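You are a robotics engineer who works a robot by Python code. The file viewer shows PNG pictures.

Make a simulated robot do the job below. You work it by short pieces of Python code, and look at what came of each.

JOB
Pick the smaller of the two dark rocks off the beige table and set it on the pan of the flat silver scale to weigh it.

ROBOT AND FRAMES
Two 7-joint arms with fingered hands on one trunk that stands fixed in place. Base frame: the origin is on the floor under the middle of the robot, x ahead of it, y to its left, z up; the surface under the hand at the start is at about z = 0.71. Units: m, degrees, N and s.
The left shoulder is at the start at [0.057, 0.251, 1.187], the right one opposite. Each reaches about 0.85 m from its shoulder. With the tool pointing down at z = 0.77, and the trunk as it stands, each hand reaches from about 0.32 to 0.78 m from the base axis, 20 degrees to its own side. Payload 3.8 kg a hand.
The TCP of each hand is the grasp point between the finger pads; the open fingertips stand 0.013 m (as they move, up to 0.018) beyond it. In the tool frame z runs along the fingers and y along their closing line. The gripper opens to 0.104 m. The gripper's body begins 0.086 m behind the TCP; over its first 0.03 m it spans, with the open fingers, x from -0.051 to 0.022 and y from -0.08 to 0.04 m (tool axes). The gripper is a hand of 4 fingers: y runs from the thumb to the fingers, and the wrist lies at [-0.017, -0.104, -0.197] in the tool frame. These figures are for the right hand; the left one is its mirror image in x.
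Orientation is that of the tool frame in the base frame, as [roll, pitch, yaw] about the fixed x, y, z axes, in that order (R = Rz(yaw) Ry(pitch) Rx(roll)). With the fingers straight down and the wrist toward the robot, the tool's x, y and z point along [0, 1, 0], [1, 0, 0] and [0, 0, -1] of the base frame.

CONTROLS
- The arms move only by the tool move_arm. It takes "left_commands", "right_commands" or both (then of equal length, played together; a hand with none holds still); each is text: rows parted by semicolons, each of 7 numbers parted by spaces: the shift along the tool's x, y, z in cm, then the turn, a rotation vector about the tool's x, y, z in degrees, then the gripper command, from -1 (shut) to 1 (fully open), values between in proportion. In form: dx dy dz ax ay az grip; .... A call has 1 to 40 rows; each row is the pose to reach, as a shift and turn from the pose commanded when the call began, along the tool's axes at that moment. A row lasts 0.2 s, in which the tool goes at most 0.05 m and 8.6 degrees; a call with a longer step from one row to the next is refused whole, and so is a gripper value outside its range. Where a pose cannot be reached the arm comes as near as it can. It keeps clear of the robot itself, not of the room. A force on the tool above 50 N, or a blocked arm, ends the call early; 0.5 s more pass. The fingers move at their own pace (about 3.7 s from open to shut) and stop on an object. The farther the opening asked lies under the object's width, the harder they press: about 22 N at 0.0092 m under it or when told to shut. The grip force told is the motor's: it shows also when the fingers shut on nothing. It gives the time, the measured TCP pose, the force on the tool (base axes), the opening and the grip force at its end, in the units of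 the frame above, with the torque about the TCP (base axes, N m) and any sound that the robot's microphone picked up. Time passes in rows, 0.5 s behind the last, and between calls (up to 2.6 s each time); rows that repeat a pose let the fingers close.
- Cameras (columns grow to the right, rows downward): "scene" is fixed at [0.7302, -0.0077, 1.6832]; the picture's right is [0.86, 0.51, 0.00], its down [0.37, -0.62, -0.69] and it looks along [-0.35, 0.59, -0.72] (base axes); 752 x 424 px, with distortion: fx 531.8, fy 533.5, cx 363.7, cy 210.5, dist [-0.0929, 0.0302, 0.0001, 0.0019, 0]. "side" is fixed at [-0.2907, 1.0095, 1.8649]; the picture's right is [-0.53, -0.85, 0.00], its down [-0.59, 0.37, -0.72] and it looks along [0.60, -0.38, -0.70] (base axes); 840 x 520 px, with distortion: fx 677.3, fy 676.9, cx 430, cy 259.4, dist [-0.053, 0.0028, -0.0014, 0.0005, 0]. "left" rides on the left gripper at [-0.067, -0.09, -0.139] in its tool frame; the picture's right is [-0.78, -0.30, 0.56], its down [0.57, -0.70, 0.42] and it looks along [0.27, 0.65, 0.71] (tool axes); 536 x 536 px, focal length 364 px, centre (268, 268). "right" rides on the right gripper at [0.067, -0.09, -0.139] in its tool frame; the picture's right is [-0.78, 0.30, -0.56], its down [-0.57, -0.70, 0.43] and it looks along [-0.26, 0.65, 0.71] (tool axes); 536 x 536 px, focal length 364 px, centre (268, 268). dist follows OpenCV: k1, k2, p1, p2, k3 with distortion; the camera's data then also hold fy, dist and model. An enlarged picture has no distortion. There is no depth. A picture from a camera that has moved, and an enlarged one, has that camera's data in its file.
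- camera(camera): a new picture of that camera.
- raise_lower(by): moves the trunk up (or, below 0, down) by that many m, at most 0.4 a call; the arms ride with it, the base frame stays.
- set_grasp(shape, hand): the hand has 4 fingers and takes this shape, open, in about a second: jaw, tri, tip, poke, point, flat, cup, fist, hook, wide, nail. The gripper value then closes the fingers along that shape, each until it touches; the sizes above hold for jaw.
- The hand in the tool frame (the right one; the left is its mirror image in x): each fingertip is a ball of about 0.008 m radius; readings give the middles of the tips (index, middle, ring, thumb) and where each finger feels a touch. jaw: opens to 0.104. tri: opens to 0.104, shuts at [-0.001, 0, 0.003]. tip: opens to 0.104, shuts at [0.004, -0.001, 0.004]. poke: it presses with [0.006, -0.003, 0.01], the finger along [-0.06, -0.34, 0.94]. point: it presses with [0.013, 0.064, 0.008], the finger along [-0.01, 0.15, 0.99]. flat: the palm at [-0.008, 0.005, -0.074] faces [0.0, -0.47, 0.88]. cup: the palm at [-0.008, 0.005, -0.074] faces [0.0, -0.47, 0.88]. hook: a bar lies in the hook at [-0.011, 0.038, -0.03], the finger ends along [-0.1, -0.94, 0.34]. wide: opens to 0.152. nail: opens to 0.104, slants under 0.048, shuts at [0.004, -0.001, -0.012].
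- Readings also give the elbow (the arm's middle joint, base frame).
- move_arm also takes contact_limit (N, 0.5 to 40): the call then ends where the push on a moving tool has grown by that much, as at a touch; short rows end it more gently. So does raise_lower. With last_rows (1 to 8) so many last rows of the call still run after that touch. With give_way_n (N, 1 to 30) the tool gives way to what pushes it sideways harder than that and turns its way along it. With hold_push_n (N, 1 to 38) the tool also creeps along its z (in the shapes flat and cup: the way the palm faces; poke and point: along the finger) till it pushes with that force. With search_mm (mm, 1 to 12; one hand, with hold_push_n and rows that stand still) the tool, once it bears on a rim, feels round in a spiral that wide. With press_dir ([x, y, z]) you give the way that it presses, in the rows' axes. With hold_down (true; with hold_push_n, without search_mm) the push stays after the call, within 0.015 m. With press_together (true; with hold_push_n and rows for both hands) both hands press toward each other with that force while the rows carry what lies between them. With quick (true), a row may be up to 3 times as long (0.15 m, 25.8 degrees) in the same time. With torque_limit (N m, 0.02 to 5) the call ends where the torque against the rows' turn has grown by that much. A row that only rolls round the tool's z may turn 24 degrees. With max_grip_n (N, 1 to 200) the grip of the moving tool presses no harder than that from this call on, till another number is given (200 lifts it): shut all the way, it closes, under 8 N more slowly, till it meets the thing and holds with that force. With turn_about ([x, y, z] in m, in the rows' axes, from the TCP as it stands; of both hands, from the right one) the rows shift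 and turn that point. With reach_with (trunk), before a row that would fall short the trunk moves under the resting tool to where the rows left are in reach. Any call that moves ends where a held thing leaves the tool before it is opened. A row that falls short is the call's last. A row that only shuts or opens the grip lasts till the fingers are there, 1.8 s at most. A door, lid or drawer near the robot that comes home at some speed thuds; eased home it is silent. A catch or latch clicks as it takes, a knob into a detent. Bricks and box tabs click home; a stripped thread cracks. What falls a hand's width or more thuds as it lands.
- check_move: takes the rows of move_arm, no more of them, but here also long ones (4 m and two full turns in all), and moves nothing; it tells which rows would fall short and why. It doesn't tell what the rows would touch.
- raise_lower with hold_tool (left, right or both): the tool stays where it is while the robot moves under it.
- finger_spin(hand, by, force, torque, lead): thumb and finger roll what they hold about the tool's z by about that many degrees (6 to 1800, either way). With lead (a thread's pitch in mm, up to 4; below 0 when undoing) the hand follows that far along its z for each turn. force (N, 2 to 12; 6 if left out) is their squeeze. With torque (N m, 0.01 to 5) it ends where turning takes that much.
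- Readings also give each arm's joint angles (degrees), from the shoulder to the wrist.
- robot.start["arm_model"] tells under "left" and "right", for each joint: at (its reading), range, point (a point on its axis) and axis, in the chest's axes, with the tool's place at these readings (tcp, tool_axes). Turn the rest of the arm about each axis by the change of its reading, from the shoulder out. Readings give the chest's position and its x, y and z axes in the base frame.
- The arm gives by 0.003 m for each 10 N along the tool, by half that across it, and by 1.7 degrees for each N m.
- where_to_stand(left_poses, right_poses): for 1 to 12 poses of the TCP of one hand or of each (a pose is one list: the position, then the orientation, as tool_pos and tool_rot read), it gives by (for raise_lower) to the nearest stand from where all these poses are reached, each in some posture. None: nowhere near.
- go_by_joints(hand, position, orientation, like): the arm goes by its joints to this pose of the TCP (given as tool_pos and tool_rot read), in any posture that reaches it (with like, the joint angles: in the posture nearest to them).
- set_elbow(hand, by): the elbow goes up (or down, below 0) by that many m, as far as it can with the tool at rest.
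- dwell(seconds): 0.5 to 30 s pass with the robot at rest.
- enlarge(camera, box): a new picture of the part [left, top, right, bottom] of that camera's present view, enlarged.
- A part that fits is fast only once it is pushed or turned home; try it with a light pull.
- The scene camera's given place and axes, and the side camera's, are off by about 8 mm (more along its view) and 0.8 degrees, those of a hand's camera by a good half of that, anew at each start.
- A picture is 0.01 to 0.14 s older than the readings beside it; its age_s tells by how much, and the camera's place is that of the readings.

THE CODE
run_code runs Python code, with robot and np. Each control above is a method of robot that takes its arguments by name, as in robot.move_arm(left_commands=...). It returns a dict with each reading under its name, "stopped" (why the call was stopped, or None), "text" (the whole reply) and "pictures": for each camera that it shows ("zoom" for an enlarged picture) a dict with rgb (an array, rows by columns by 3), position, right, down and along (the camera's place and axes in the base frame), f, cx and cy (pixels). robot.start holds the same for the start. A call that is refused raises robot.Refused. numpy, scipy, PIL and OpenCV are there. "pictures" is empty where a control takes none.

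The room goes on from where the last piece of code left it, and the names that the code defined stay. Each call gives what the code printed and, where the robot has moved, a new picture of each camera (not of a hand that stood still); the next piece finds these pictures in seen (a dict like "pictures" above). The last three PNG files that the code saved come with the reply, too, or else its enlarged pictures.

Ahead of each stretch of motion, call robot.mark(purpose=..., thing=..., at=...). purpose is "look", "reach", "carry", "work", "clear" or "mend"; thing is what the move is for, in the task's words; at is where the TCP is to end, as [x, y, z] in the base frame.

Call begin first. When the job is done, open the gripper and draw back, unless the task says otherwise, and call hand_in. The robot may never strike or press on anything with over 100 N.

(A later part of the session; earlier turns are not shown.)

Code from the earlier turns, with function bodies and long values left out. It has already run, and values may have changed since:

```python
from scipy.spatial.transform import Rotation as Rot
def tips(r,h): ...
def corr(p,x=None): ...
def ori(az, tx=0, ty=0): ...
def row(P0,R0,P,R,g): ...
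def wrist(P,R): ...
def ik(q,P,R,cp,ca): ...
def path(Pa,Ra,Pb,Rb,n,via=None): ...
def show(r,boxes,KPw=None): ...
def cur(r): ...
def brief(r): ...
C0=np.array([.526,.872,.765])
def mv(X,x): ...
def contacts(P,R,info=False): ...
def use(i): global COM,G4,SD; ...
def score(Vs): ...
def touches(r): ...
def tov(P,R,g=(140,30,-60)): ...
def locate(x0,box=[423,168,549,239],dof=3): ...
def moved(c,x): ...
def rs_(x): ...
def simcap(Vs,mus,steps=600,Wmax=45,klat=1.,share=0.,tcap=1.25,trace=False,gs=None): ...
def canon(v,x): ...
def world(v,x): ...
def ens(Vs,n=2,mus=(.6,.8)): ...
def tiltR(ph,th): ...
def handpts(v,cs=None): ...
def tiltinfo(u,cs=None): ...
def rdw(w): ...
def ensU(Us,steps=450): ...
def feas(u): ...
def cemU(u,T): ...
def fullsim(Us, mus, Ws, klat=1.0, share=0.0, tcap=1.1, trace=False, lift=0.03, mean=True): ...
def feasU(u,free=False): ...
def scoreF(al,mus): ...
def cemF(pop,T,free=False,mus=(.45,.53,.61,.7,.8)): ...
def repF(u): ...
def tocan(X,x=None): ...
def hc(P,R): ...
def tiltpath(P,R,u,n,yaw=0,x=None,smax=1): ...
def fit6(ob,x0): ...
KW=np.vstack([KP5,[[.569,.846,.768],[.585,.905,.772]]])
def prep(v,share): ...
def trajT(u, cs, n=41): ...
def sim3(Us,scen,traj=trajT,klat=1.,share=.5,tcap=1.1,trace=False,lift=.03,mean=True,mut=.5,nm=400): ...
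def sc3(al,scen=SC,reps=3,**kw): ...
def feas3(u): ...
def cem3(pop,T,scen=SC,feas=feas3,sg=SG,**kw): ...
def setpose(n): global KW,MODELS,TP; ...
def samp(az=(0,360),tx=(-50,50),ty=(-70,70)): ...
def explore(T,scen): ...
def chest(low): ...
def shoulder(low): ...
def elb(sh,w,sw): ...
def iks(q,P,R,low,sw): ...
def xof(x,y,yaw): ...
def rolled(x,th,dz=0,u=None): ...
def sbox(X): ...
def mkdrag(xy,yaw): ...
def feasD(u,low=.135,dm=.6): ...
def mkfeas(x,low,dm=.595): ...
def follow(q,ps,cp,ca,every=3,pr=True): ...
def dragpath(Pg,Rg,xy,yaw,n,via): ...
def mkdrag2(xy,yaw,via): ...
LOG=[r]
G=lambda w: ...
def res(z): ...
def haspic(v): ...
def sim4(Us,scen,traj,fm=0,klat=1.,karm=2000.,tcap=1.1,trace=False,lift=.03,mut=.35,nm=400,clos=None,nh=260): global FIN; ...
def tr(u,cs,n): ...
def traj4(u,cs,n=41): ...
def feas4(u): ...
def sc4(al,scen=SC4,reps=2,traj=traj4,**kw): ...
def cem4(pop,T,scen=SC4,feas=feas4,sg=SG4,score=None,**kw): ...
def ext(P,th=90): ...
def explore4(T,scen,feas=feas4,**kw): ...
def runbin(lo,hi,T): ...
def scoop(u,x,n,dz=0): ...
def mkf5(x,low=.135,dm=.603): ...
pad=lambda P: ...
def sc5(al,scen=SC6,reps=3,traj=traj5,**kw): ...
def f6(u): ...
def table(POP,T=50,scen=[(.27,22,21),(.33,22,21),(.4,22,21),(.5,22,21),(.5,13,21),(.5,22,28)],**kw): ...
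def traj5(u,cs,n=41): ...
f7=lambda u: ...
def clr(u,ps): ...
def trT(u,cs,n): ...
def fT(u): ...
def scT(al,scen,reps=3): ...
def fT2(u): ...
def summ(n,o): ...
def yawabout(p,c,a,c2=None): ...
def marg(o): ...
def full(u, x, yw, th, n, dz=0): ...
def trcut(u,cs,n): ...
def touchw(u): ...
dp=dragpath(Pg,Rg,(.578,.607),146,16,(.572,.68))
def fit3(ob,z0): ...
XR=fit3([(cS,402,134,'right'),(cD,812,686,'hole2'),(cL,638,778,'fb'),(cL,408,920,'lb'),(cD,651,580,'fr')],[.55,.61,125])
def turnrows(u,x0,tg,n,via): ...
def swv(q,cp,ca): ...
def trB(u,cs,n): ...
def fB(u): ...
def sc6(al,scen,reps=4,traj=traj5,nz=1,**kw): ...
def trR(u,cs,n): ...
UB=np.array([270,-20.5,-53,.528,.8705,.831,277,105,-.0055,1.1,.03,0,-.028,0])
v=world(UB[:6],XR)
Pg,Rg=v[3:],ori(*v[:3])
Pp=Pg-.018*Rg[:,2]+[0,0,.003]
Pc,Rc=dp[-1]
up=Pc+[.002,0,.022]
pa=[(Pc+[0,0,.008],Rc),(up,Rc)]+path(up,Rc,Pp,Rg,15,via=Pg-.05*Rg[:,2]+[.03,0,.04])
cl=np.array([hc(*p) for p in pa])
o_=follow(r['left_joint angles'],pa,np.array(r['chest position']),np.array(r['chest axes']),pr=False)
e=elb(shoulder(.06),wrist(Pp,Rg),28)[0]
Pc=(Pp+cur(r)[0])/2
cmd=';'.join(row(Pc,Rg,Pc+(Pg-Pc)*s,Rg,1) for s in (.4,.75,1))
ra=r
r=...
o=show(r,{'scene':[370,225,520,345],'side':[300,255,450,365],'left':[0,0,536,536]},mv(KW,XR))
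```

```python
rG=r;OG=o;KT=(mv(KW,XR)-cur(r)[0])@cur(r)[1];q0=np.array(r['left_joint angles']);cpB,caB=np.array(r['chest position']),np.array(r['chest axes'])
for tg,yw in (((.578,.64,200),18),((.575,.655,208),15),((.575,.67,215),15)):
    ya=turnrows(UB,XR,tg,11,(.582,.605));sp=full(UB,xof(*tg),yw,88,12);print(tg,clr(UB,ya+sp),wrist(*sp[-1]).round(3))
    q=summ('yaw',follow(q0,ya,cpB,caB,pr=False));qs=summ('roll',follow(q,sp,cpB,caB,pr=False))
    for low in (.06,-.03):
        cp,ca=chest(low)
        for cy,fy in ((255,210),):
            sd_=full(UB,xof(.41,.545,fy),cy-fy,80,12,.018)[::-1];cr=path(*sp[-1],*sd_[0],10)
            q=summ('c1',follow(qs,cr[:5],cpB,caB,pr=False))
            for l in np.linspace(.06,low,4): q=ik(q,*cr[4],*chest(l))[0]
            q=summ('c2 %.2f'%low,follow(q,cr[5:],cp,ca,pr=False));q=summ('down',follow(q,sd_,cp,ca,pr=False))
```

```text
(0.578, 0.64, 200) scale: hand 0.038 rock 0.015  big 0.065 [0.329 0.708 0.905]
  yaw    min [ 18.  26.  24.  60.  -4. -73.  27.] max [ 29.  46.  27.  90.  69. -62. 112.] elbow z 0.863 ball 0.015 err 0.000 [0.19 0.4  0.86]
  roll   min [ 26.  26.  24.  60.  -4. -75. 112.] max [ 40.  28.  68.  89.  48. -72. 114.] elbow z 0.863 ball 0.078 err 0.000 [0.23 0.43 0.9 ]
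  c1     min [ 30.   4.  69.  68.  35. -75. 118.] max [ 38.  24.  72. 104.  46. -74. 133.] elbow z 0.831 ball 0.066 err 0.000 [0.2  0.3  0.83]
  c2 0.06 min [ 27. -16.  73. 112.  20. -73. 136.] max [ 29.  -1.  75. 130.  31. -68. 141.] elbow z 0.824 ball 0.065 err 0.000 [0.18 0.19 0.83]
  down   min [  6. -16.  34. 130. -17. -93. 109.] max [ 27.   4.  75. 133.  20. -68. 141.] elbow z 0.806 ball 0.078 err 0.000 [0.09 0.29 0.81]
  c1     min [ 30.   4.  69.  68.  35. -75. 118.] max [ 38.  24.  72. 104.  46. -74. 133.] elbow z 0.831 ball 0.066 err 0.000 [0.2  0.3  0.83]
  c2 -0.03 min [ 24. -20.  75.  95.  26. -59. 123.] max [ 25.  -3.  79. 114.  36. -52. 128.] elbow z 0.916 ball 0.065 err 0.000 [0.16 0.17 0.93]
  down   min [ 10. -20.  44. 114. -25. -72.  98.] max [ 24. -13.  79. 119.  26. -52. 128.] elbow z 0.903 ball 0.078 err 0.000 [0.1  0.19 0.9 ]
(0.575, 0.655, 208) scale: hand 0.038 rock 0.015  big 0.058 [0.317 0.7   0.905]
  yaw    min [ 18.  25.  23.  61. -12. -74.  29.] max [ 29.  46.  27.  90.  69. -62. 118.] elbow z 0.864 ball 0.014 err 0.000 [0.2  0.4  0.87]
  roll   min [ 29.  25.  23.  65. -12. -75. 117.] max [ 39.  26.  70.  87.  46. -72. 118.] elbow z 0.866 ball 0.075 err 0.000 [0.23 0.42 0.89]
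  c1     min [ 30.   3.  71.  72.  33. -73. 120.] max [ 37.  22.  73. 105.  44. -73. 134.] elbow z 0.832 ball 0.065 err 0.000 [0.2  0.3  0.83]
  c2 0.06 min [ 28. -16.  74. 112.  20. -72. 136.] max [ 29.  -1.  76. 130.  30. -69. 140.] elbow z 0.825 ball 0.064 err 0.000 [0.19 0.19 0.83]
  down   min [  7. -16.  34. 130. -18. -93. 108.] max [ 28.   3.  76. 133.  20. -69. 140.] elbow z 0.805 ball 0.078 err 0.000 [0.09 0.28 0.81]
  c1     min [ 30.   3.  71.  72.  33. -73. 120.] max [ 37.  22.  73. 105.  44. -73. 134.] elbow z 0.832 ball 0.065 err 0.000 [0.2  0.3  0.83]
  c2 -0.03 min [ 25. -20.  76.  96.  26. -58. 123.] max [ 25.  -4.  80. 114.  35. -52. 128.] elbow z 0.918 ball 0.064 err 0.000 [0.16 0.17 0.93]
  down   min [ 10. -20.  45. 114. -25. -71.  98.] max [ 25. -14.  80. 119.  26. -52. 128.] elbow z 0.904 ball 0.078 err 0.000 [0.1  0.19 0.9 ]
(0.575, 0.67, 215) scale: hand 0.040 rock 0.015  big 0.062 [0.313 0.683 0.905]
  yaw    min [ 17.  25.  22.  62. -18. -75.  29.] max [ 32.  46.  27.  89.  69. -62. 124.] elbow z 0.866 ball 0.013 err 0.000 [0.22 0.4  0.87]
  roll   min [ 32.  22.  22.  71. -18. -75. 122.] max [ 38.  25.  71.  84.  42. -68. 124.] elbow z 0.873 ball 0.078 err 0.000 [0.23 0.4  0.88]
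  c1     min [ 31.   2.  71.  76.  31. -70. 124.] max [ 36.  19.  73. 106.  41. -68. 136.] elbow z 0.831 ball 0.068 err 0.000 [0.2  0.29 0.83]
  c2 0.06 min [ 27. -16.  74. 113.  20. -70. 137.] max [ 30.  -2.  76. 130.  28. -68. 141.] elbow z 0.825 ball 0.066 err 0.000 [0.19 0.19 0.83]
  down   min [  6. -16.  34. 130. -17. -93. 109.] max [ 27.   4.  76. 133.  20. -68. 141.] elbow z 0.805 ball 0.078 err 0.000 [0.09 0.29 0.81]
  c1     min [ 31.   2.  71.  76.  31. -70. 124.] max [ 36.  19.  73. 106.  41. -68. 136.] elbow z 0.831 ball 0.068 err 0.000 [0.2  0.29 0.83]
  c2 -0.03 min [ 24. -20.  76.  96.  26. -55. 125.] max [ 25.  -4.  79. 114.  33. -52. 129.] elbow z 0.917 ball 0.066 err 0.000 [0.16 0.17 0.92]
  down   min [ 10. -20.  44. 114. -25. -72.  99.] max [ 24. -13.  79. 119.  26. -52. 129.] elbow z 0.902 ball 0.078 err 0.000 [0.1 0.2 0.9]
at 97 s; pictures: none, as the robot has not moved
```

```python
TB=(.58,.65,205);c0=mv(COM,XR);y0=np.degrees(XR[5]);ya=[]
for s in np.linspace(0,1,13)[1:]:
    t=s**.8;c=(1-t)**2*c0[:2]+2*t*(1-t)*np.array([.595,.618])+t*t*np.array(TB[:2]);v=world(UB[:6],xof(*c,y0+(TB[2]-y0)*(.55*s+.45*(3*s*s-2*s**3))));ya.append((v[3:],ori(*v[:3])))
o_=follow(q0,ya,cpB,caB,pr=False);summ('yaw',o_);print(clr(UB,ya));assert o_[:,10].min()>.02
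robot.mark(purpose='carry',thing='the smaller dark rock',at=ya[-1][0].round(3).tolist())
r=robot.move_arm(left_commands=';'.join(row(Pg,Rg,P,R,-1) for P,R in ya));brief(r);LOG.append(r);P,R=cur(r);print(P-ya[-1][0])
o=show(r,{'scene':[390,210,560,345],'side':[270,245,440,370],'left':[0,0,536,536]},P+KT@R.T)
```

```text
yaw    min [ 20.  26.  22.  54.  -9. -75.  22.] max [ 34.  47.  25.  88.  70. -61. 117.] elbow z 0.867 ball 0.021 err 0.000 [0.2  0.4  0.87]
scale: hand 0.040 rock 0.022  big 0.172
clock: 100.0
left_tool_pos: [0.58, 0.65, 0.8311]
left_tool_rot: [-149.4, 49.1, -131.7]
left_wrist_force: [3.3, -2.2, 2.7]
left_moment: [0.26, 0.17, -0.14]
left_width: 0.0987
left_finger_force: 22.4
left_shape: wide
left_fingertips: [[-0.0121, 0.053, 0.0051], [0.0108, 0.0635, 0.0009], [0.034, 0.0667, -0.0036], [0.0005, -0.0567, 0.0019]]
left_touch: [[-0.0087, 0.041, -0.0157], [0.0131, 0.0578, 0.002], [0.0323, 0.0611, -0.0006], [-0.0011, -0.0497, -0.0092]]
left_joint angles: [28.2, 24.5, 23.9, 87.8, -10.5, -72.5, 114.2]
left_elbow: [0.1982, 0.3961, 0.8653]
left joints allow a turn about the tool's z of: [360.0, -150.0]
trunk travel left (down, up): [-0.279, 0.477]
chest position: [0.0586, 0.0005, 1.1285]
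chest axes: [[0.9886, -0.0002, -0.1503], [0.0001, 1.0, -0.0007], [0.1503, 0.0007, 0.9886]]
stopped None
[ 0.0021 -0.0005  0.0001]
at 100 s; pictures: scene, left, side, v_scene.png, v_side.png, v_left.png
```

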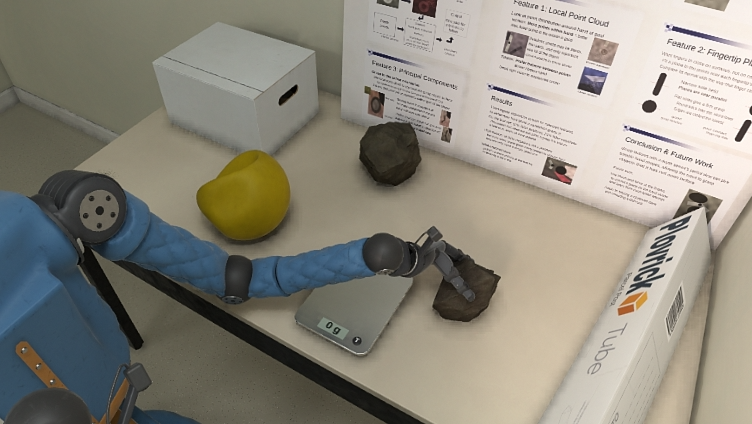

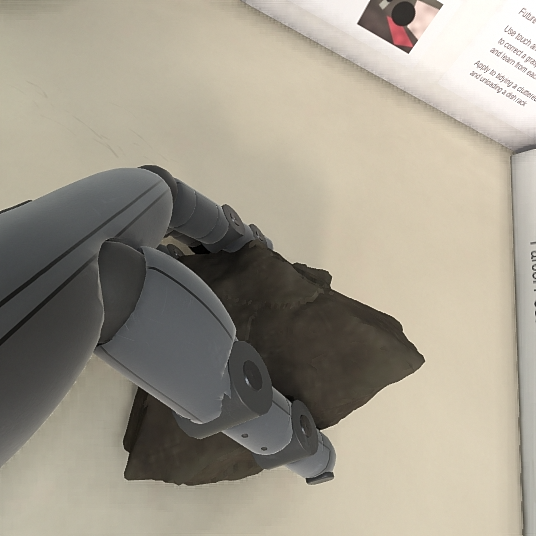

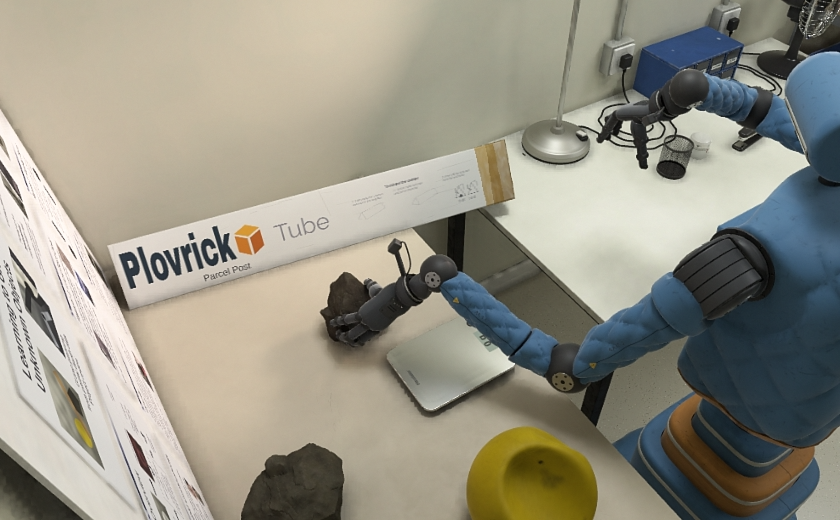

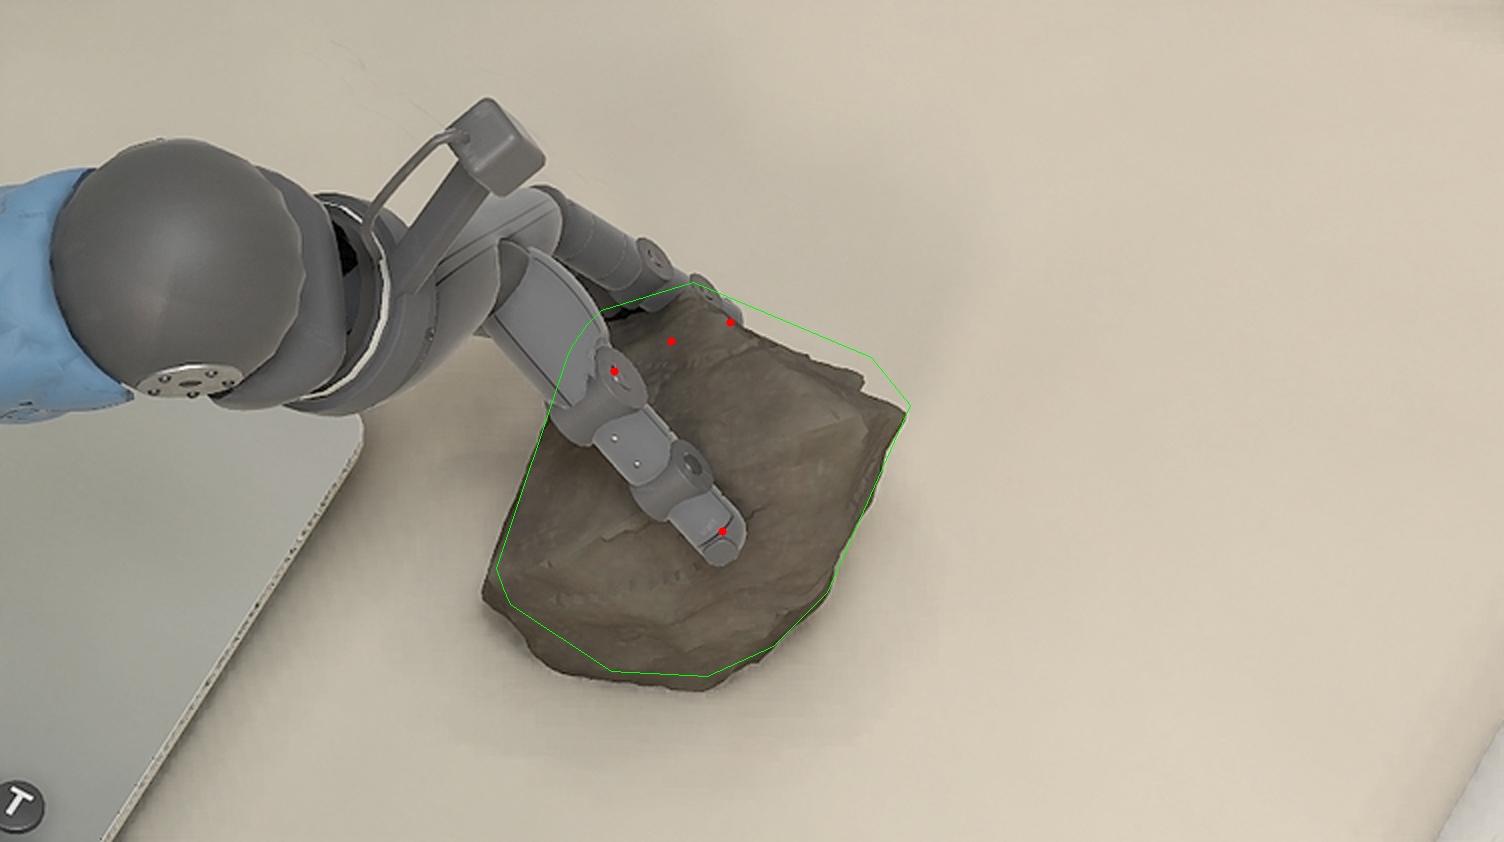

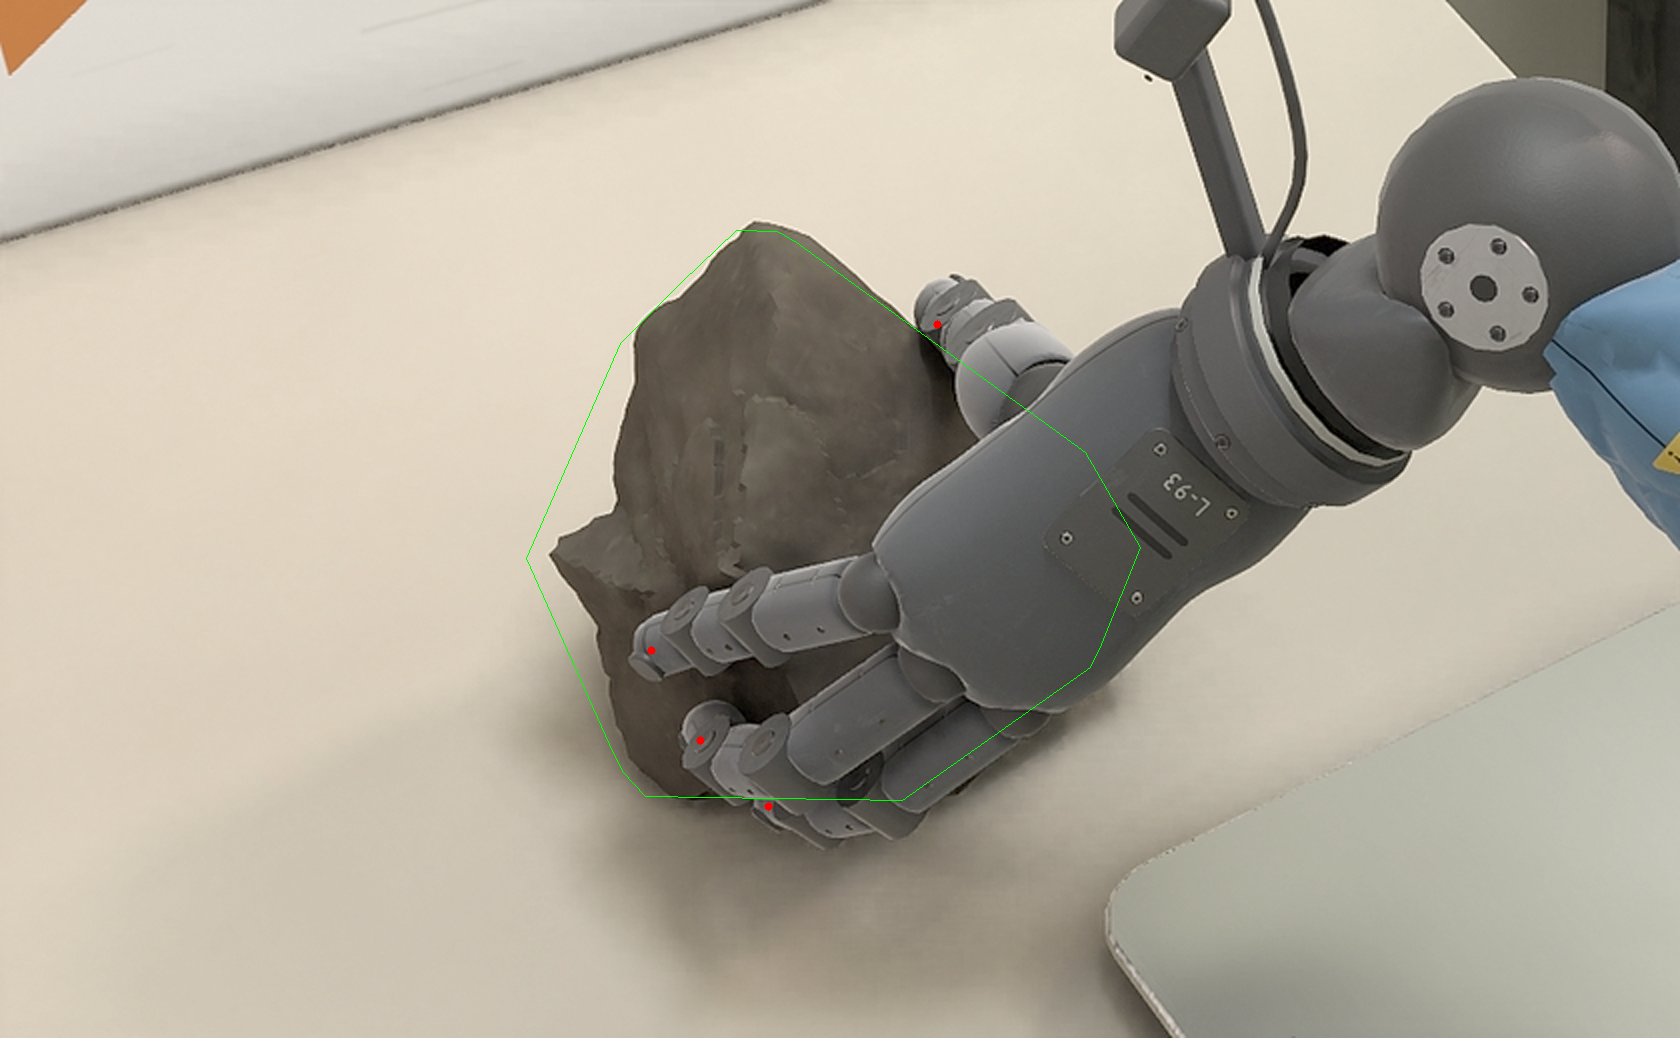

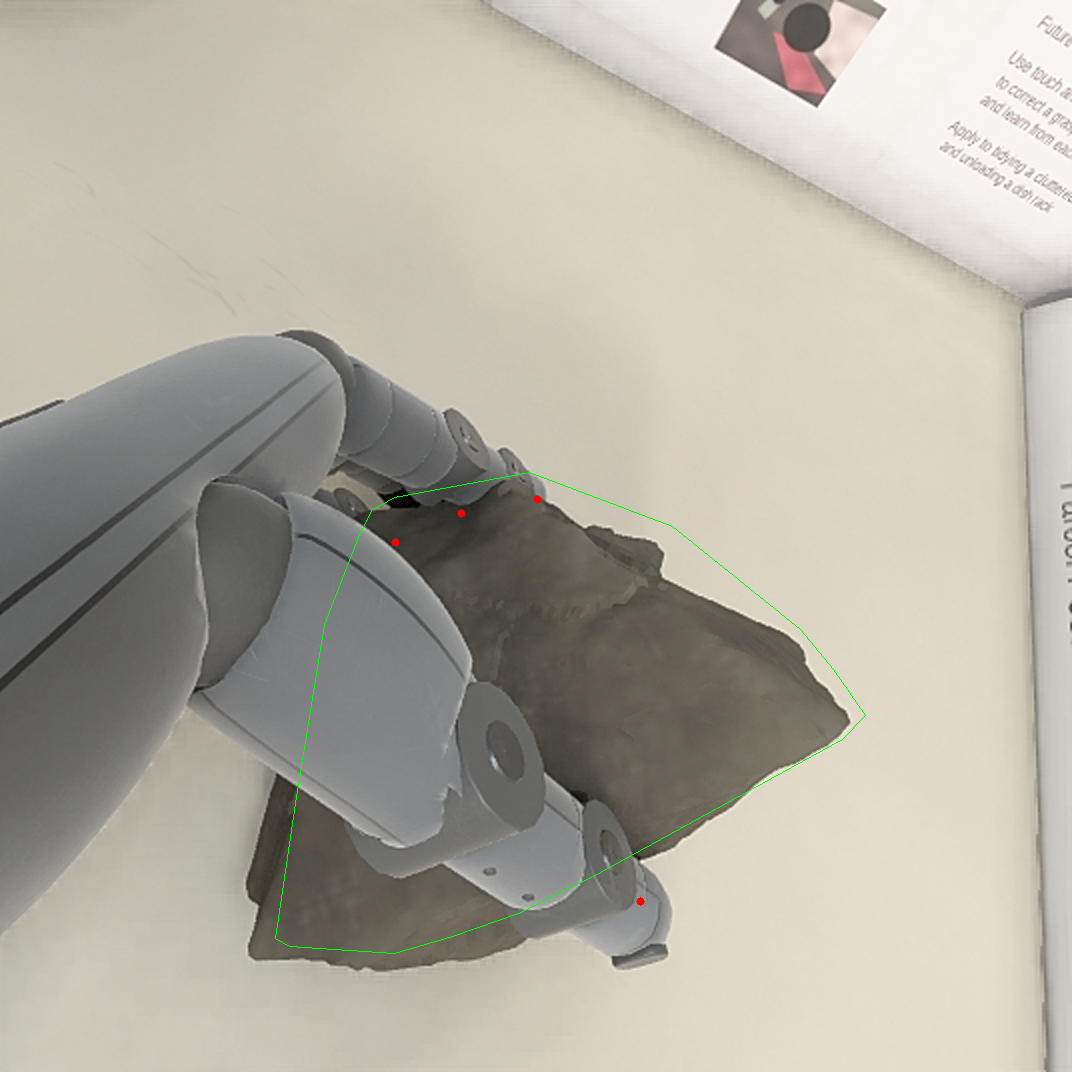

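```python
O100=o;XR=xof(*TB);Pc,Rc=ya[-1]
w=UB.copy();PS_=scoop(w,XR,106);CL=(COM-UB[3:6])@ori(*UB[:3])
def rollpose(ps,th,yw,dz=0):
    p=ps[int(round(th))];p=yawabout(p,p[0]+p[1]@CL,yw);return p[0]+[0,0,dz],p[1]
ths=[5,12,20,28,36,44,52,60,68,76,83,87,88];sp=[rollpose(PS_,t,17*t/88,d) for t,d in zip(ths,[0]*8+[.001,.004,.009,.015,.02])]
o_=follow(r['left_joint angles'],sp,cpB,caB,pr=False);summ('roll',o_);print(clr(UB,sp));assert o_[:,10].min()>.03 and marg(o_)>10
robot.mark(purpose='carry',thing='the smaller dark rock',at=sp[-1][0].round(3).tolist())
r=robot.move_arm(left_commands=';'.join(row(Pc,Rc,P,R,-1) for P,R in sp));brief(r);LOG.append(r);P,R=cur(r);print(P-sp[-1][0],np.degrees(Rot.from_matrix(R@sp[-1][1].T).as_rotvec()))
o=show(r,{'scene':[370,170,560,315],'side':[240,280,420,410],'left':[0,0,536,536]},P+KT@R.T)
```

```text
roll   min [ 29.  25.  27.  66.  -7. -75. 115.] max [ 41.  26.  70.  86.  43. -73. 119.] elbow z 0.866 ball 0.086 err 0.000 [0.24 0.42 0.9 ]
scale: hand 0.039 rock 0.053  big 0.072
clock: 103.9
left_tool_pos: [0.5398, 0.7438, 0.8811]
left_tool_rot: [-73.7, -9.9, -81.0]
left_wrist_force: [0.1, 0.4, -18.0]
left_moment: [0.34, 0.38, 0.03]
left_width: 0.1116
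left_finger_force: 22.5
left_shape: wide
left_fingertips: [[-0.0123, 0.0592, 0.0024], [0.0107, 0.0695, -0.0019], [0.0355, 0.0734, -0.0069], [0.0005, -0.0461, 0.0046]]
left_touch: [[-0.0097, 0.0461, -0.0218], [0.0137, 0.0664, -0.0003], [0.0343, 0.0688, -0.0048], [0.0015, -0.0412, -0.0067]]
left_joint angles: [41.7, 25.2, 70.2, 68.5, 41.7, -76.3, 118.8]
left_elbow: [0.2365, 0.4131, 0.8987]
left joints allow a turn about the tool's z of: [130.0, -40.0]
trunk travel left (down, up): [-0.279, 0.477]
chest position: [0.0613, 0.0041, 1.1292]
chest axes: [[0.9885, -0.0005, -0.1515], [0.0, 1.0, -0.0035], [0.1515, 0.0034, 0.9884]]
stopped None
[-0.0004 -0.      0.0003] [ 0.2521  0.6747 -0.1953]
at 104 s; pictures: scene, left, side, v_scene.png, v_side.png, v_left.png
```

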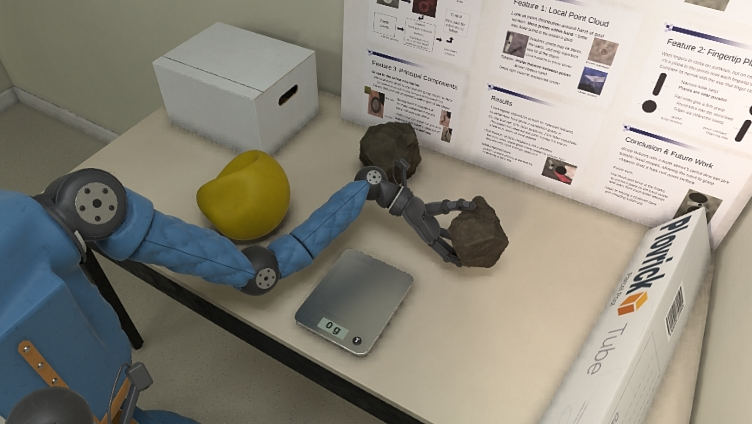

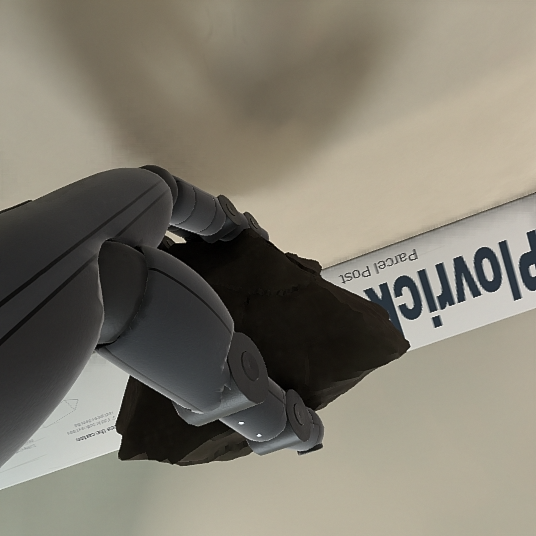

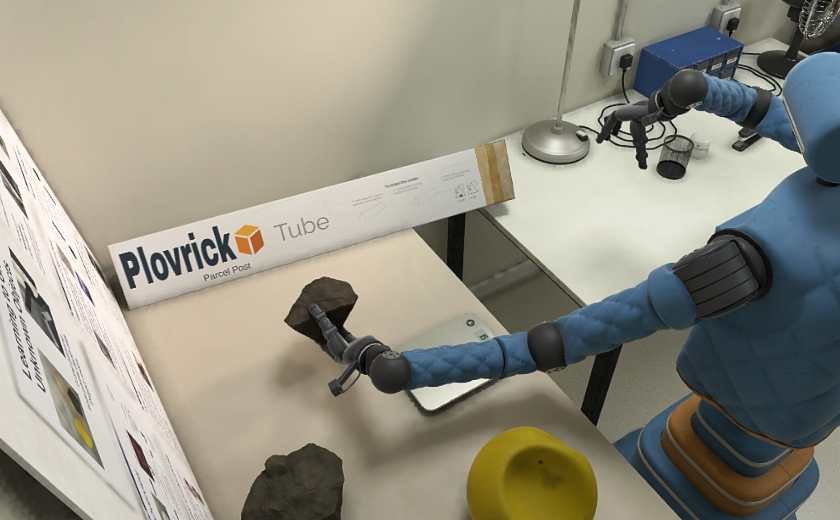

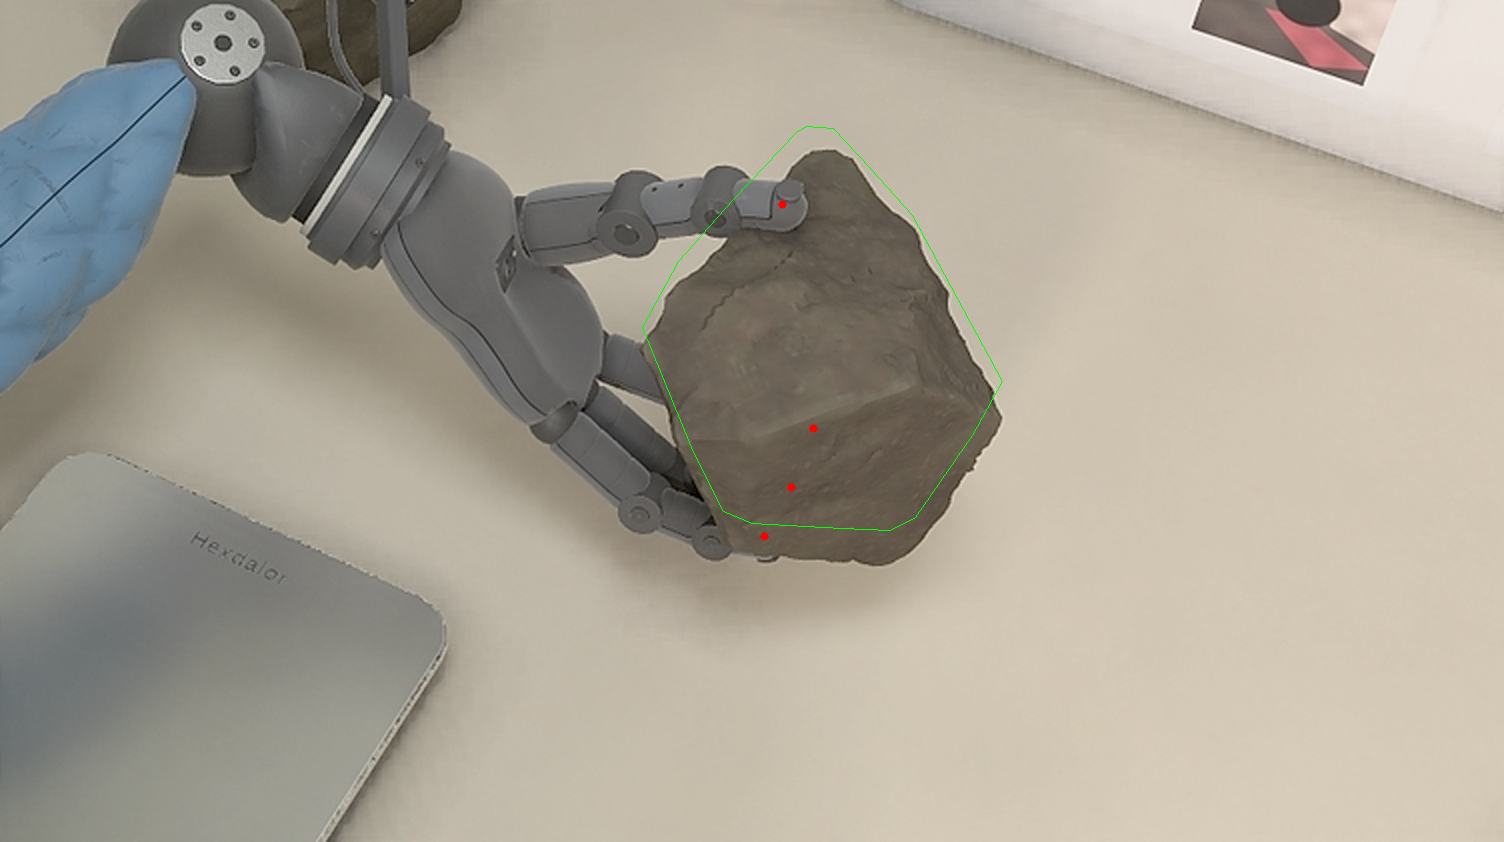

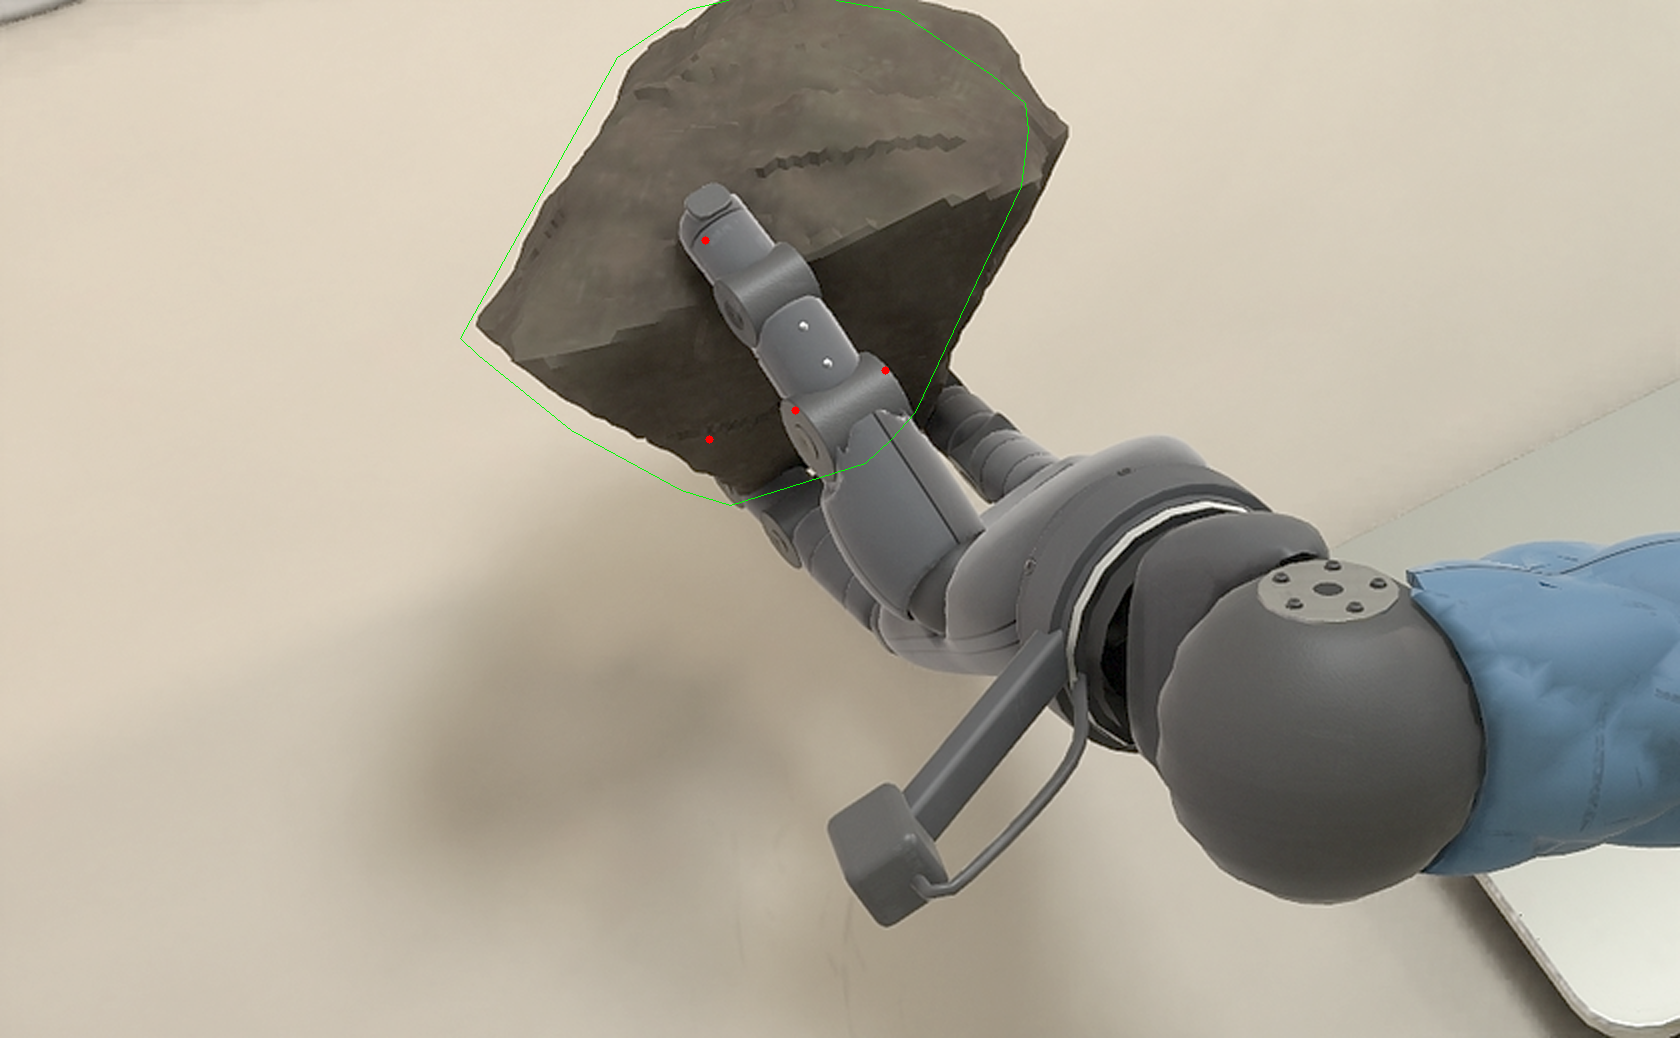

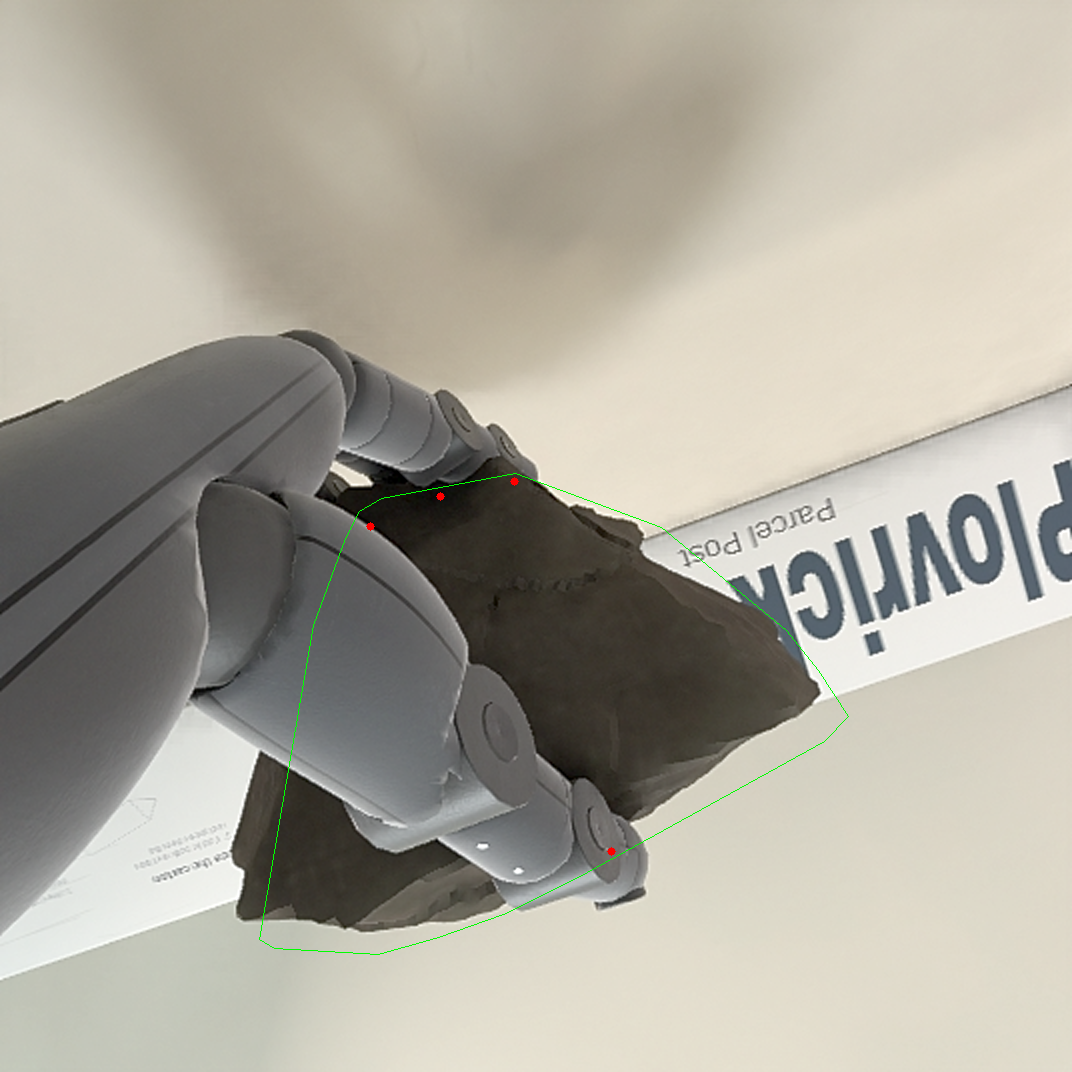

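```python
O104=o;rH=r;cS,cD,cL=[corr(o[k]) for k in ('scene','side','left')];P,R=cur(r)
Tn=R@ori(*UB[:3]).T;x0=np.r_[P+Tn@(C0-UB[3:6])-C0,Rot.from_matrix(Tn).as_rotvec()]
x6=fit6([(cD,1038,182,'right'),(cL,238,918,'right'),(cD,477,322,'tip'),(cL,820,690,'tip'),(cS,1000,418,'lb'),(cS,885,565,'fb'),(cS,643,348,'right')],x0)
T6=Rot.from_rotvec(x6[3:]).as_matrix();UH=tov(tocan(P,x6),T6.T@R,UB[:3]);print('hand in rock frame',UH)
KH=(mv(KW,x6)-P)@R;CH=(mv(COM,x6)-P)@R
HX,HR=handpts(UB);HL=(HX-UB[3:6])@ori(*UB[:3]);HL[25:]+=np.outer(np.tile(np.linspace(0,1,19),3),[0,.004,0])
def unroll(xy,fy,cy,ths,t0=45,t1=85):
    # rock rolls without sliding on the pan; hand kept 2 mm above it
    Rh=ori(*UH[:3]);tt=np.arange(0,91.);c=np.r_[xy,0.];out=[];prev=None
    for t in tt:
        yw=fy+(cy-fy)*np.clip((t-t0)/(t1-t0),0,1);Rw=Rot.from_euler('z',yw,degrees=True).as_matrix()@tiltR(UB[6],t)@Rh;K_=(KH-CH)@Rw.T;i=K_[:,2].argmin()
        if prev is not None and t<=60: c[:2]+=(prev[i]-K_[i])[:2]
        prev=K_;h1=-K_[i,2];h2=-(((HL-CH)@Rw.T)[:,2]-HR).min()+.002
        cz=.783+max(h1-.002*min(1,t/15),h2)+.022*np.clip((t-55)/33,0,1)**1.5;out.append((np.r_[c[:2],cz]-Rw@CH,Rw,cz-h1-.783,cz-h2+.002-.783,c[:2]+K_[i,:2]))
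    return [out[int(t)] for t in ths]
for t,p in zip(range(0,90,8),unroll((.395,.54),215,250,range(0,90,8))): print(t,p[0].round(3),'rock gap %.3f hand gap %.3f'%p[2:4],p[4].round(3),wrist(*p[:2]).round(3))
q0=np.array(r['left_joint angles']);cpB,caB=np.array(r['chest position']),np.array(r['chest axes']);ths=[80,73,66,59,52,45,38,31,24,17,10,4,0]
for cy,fy in ((250,210),(250,225),(250,240),(258,225),(258,240),(243,225),(243,243)):
    dn=[p[:2] for p in unroll((.395,.54),fy,cy,ths)];o_=follow(q0,path(*sp[-1],*dn[0],10)+dn,cpB,caB,pr=False);summ('%d %d'%(cy,fy),o_)
    print('      elbow y min %.2f; ball if swivel 0/15:'%o_[:,8].min(),[round(min(elb(shoulder(.06),wrist(*p),s)[1] for p in dn),3) for s in (0,15)])
```

```text
[ 0.0678 -0.1803  0.1098] [  45.7821  -97.1619 -108.6767] [-1.1  1.7  2.7  0.2  5.5  4.4 -1.9  5.   0.9  2.5  0.3 -0.5 -0.8 -0.6]
hand in rock frame [268.1176 -20.9973 -58.216    0.5285   0.8736   0.8402]
0 [0.394 0.537 0.858] rock gap 0.000 hand gap 0.014 [0.374 0.485] [0.282 0.386 0.979]
8 [0.387 0.545 0.863] rock gap -0.001 hand gap 0.011 [0.363 0.571] [0.263 0.407 0.987]
16 [0.379 0.554 0.868] rock gap -0.002 hand gap 0.010 [0.371 0.596] [0.244 0.429 0.994]
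24 [0.371 0.563 0.872] rock gap -0.002 hand gap 0.009 [0.371 0.596] [0.224 0.451 0.997]
32 [0.362 0.573 0.875] rock gap -0.002 hand gap 0.007 [0.371 0.596] [0.203 0.474 0.997]
40 [0.353 0.583 0.875] rock gap -0.002 hand gap 0.005 [0.371 0.596] [0.183 0.496 0.991]
48 [0.345 0.591 0.874] rock gap -0.002 hand gap 0.003 [0.371 0.596] [0.168 0.508 0.982]
56 [0.336 0.596 0.872] rock gap -0.001 hand gap 0.002 [0.371 0.596] [0.159 0.501 0.97 ]
64 [0.329 0.597 0.874] rock gap 0.006 hand gap 0.005 [0.374 0.595] [0.154 0.487 0.96 ]
72 [0.326 0.594 0.878] rock gap 0.016 hand gap 0.010 [0.382 0.593] [0.156 0.469 0.951]
80 [0.324 0.592 0.883] rock gap 0.029 hand gap 0.017 [0.389 0.594] [0.162 0.449 0.941]
88 [0.323 0.589 0.889] rock gap 0.044 hand gap 0.024 [0.397 0.595] [0.165 0.437 0.93 ]
  250 210 min [  3. -18.  36.  74. -18. -94. 108.] max [ 40.  22.  83. 138.  41. -76. 134.] elbow z 0.803 ball 0.030 err 0.000 [0.07 0.26 0.8 ]
      elbow y min 0.18; ball if swivel 0/15: [np.float64(0.025), np.float64(0.02)]
  250 225 min [ 12. -22.  32.  75. -39. -91. 114.] max [ 40.  22.  85. 140.  41. -75. 134.] elbow z 0.806 ball 0.044 err 0.000 [0.12 0.21 0.81]
      elbow y min 0.16; ball if swivel 0/15: [np.float64(0.051), np.float64(0.051)]
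  250 240 min [ 11. -23.  28.  75. -56. -89. 121.] max [ 40.  21.  84. 144.  41. -67. 144.] elbow z 0.810 ball 0.046 err 0.018 [0.16 0.2  0.82]
      elbow y min 0.15; ball if swivel 0/15: [np.float64(0.072), np.float64(0.072)]
  258 225 min [ -1. -23.  22.  75. -32. -96. 121.] max [ 40.  21.  81. 141.  41. -61. 153.] elbow z 0.804 ball 0.059 err 0.013 [0.07 0.31 0.81]
      elbow y min 0.15; ball if swivel 0/15: [np.float64(0.062), np.float64(0.06)]
  258 240 min [  -2.  -23.   16.   75.  -45. -106.  121.] max [ 40.  21.  81. 144.  41. -56. 165.] elbow z 0.803 ball 0.061 err 0.013 [0.12 0.3  0.81]
      elbow y min 0.15; ball if swivel 0/15: [np.float64(0.095), np.float64(0.095)]
  243 225 min [ 12. -17.  32.  74. -39. -91. 114.] max [ 40.  22.  86. 140.  41. -77. 132.] elbow z 0.806 ball 0.029 err 0.000 [0.12 0.21 0.81]
      elbow y min 0.19; ball if swivel 0/15: [np.float64(0.036), np.float64(0.036)]
  243 243 min [ 22. -23.  38.  75. -65. -82. 121.] max [ 40.  22.  87. 144.  41. -77. 133.] elbow z 0.821 ball 0.034 err 0.001 [0.2  0.15 0.85]
      elbow y min 0.14; ball if swivel 0/15: [np.float64(0.052), np.float64(0.052)]
at 104 s; pictures: none, as the robot has not moved
```

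```python
show(r,{'scene':[370,170,560,315],'side':[240,260,420,390],'left':[0,0,536,536]},mv(KW,x6))
print('swivel now',swv(q0,cpB,caB),[(s,np.round(elb(shoulder(.06),wrist(*sp[-1]),s)[0],3),round(elb(shoulder(.06),wrist(*sp[-1]),s)[1],3)) for s in (-20,-10,0,10,20)])
for sw in (None,-12,0):
  for low in (.06,-.02):
    for cy,fy in ((250,215),(253,225)):
        dn=[p[:2] for p in unroll((.40,.545),fy,cy,ths)];cr=path(*sp[-1],*dn[0],10);q=q0 if sw is None else iks(q0,*sp[-1],.06,sw)[0]
        o1_=follow(q,cr,cpB,caB,pr=False);q=o1_[-1,:7]
        for l in np.linspace(.06,low,4): q=ik(q,*cr[-1],*chest(l))[0]
        o_=np.vstack([o1_,follow(q,dn,*chest(low),pr=False)]);summ('%s %.2f %d %d'%(sw,low,cy,fy),o_);print('       ymin %.2f'%o_[:,8].min(),'lowest over table',o_[o_[:,8]>.325,9].min().round(3))
```

```text
swivel now -25.043078713521908 [(-20, array([0.227, 0.419, 0.895]), np.float64(0.077)), (-10, array([0.205, 0.429, 0.889]), np.float64(0.06)), (0, array([0.182, 0.44 , 0.887]), np.float64(0.042)), (10, array([0.161, 0.453, 0.889]), np.float64(0.023)), (20, array([0.141, 0.467, 0.895]), np.float64(0.006))]
  None 0.06 250 215 min [  6. -18.  34.  74. -24. -93. 112.] max [ 40.  22.  83. 137.  41. -76. 135.] elbow z 0.803 ball 0.038 err 0.000 [0.09 0.26 0.8 ]
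       ymin 0.18 lowest over table 0.856
  None 0.06 253 225 min [ 12. -23.  32.  75. -38. -90. 115.] max [ 40.  22.  83. 139.  41. -72. 136.] elbow z 0.806 ball 0.051 err 0.000 [0.12 0.22 0.81]
       ymin 0.16 lowest over table 0.854
  None -0.02 250 215 min [ 10. -22.  45.  74. -29. -79. 102.] max [ 40.  22.  84. 136.  41. -59. 134.] elbow z 0.824 ball 0.038 err 0.000 [0.11 0.17 0.9 ]
       ymin 0.16 lowest over table 0.856
  None -0.02 253 225 min [  1. -23.  35.  75. -42. -78. 121.] max [ 40.  22.  83. 139.  41. -50. 138.] elbow z 0.826 ball 0.051 err 0.001 [0.09 0.19 0.89]
       ymin 0.15 lowest over table 0.854
  -12 0.06 250 215 min [ -1. -16.  27.  74. -20. -89. 126.] max [ 32.  25.  74. 137.  50. -69. 146.] elbow z 0.803 ball 0.036 err 0.000 [0.05 0.32 0.81]
       ymin 0.19 lowest over table 0.829
  -12 0.06 253 225 min [  3. -20.  24.  75. -33. -94. 127.] max [ 32.  25.  73. 139.  50. -66. 147.] elbow z 0.803 ball 0.050 err 0.000 [0.09 0.29 0.81]
       ymin 0.17 lowest over table 0.826
  -12 -0.02 250 215 min [ -2. -20.  35.  74. -29. -72. 116.] max [ 32.  25.  74. 136.  50. -55. 146.] elbow z 0.808 ball 0.038 err 0.000 [0.06 0.22 0.88]
       ymin 0.17 lowest over table 0.829
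  -12 -0.02 253 225 min [  1. -23.  35.  75. -42. -71. 123.] max [ 32.  25.  73. 139.  50. -50. 147.] elbow z 0.809 ball 0.050 err 0.000 [0.09 0.2  0.89]
       ymin 0.15 lowest over table 0.826
  0 0.06 250 215 min [-10. -12.  22.  74. -15. -93. 132.] max [ 25.  28.  66. 137.  58. -63. 156.] elbow z 0.803 ball 0.028 err 0.000 [0.03 0.38 0.83]
       ymin 0.21 lowest over table 0.815
  0 0.06 253 225 min [  -7.  -17.   18.   75.  -26. -100.  132.] max [ 25.  28.  65. 139.  58. -61. 158.] elbow z 0.803 ball 0.035 err 0.000 [0.06 0.36 0.82]
       ymin 0.19 lowest over table 0.817
  0 -0.02 250 215 min [-11. -16.  26.  74. -27. -73. 129.] max [ 25.  28.  66. 136.  58. -49. 156.] elbow z 0.803 ball 0.032 err 0.000 [0.03 0.28 0.89]
       ymin 0.19 lowest over table 0.815
  0 -0.02 253 225 min [ -7. -20.  26.  75. -39. -76. 132.] max [ 25.  28.  65. 139.  58. -46. 158.] elbow z 0.803 ball 0.035 err 0.000 [0.06 0.25 0.88]
       ymin 0.17 lowest over table 0.823
at 104 s; pictures: v_scene.png, v_side.png, v_left.png
```

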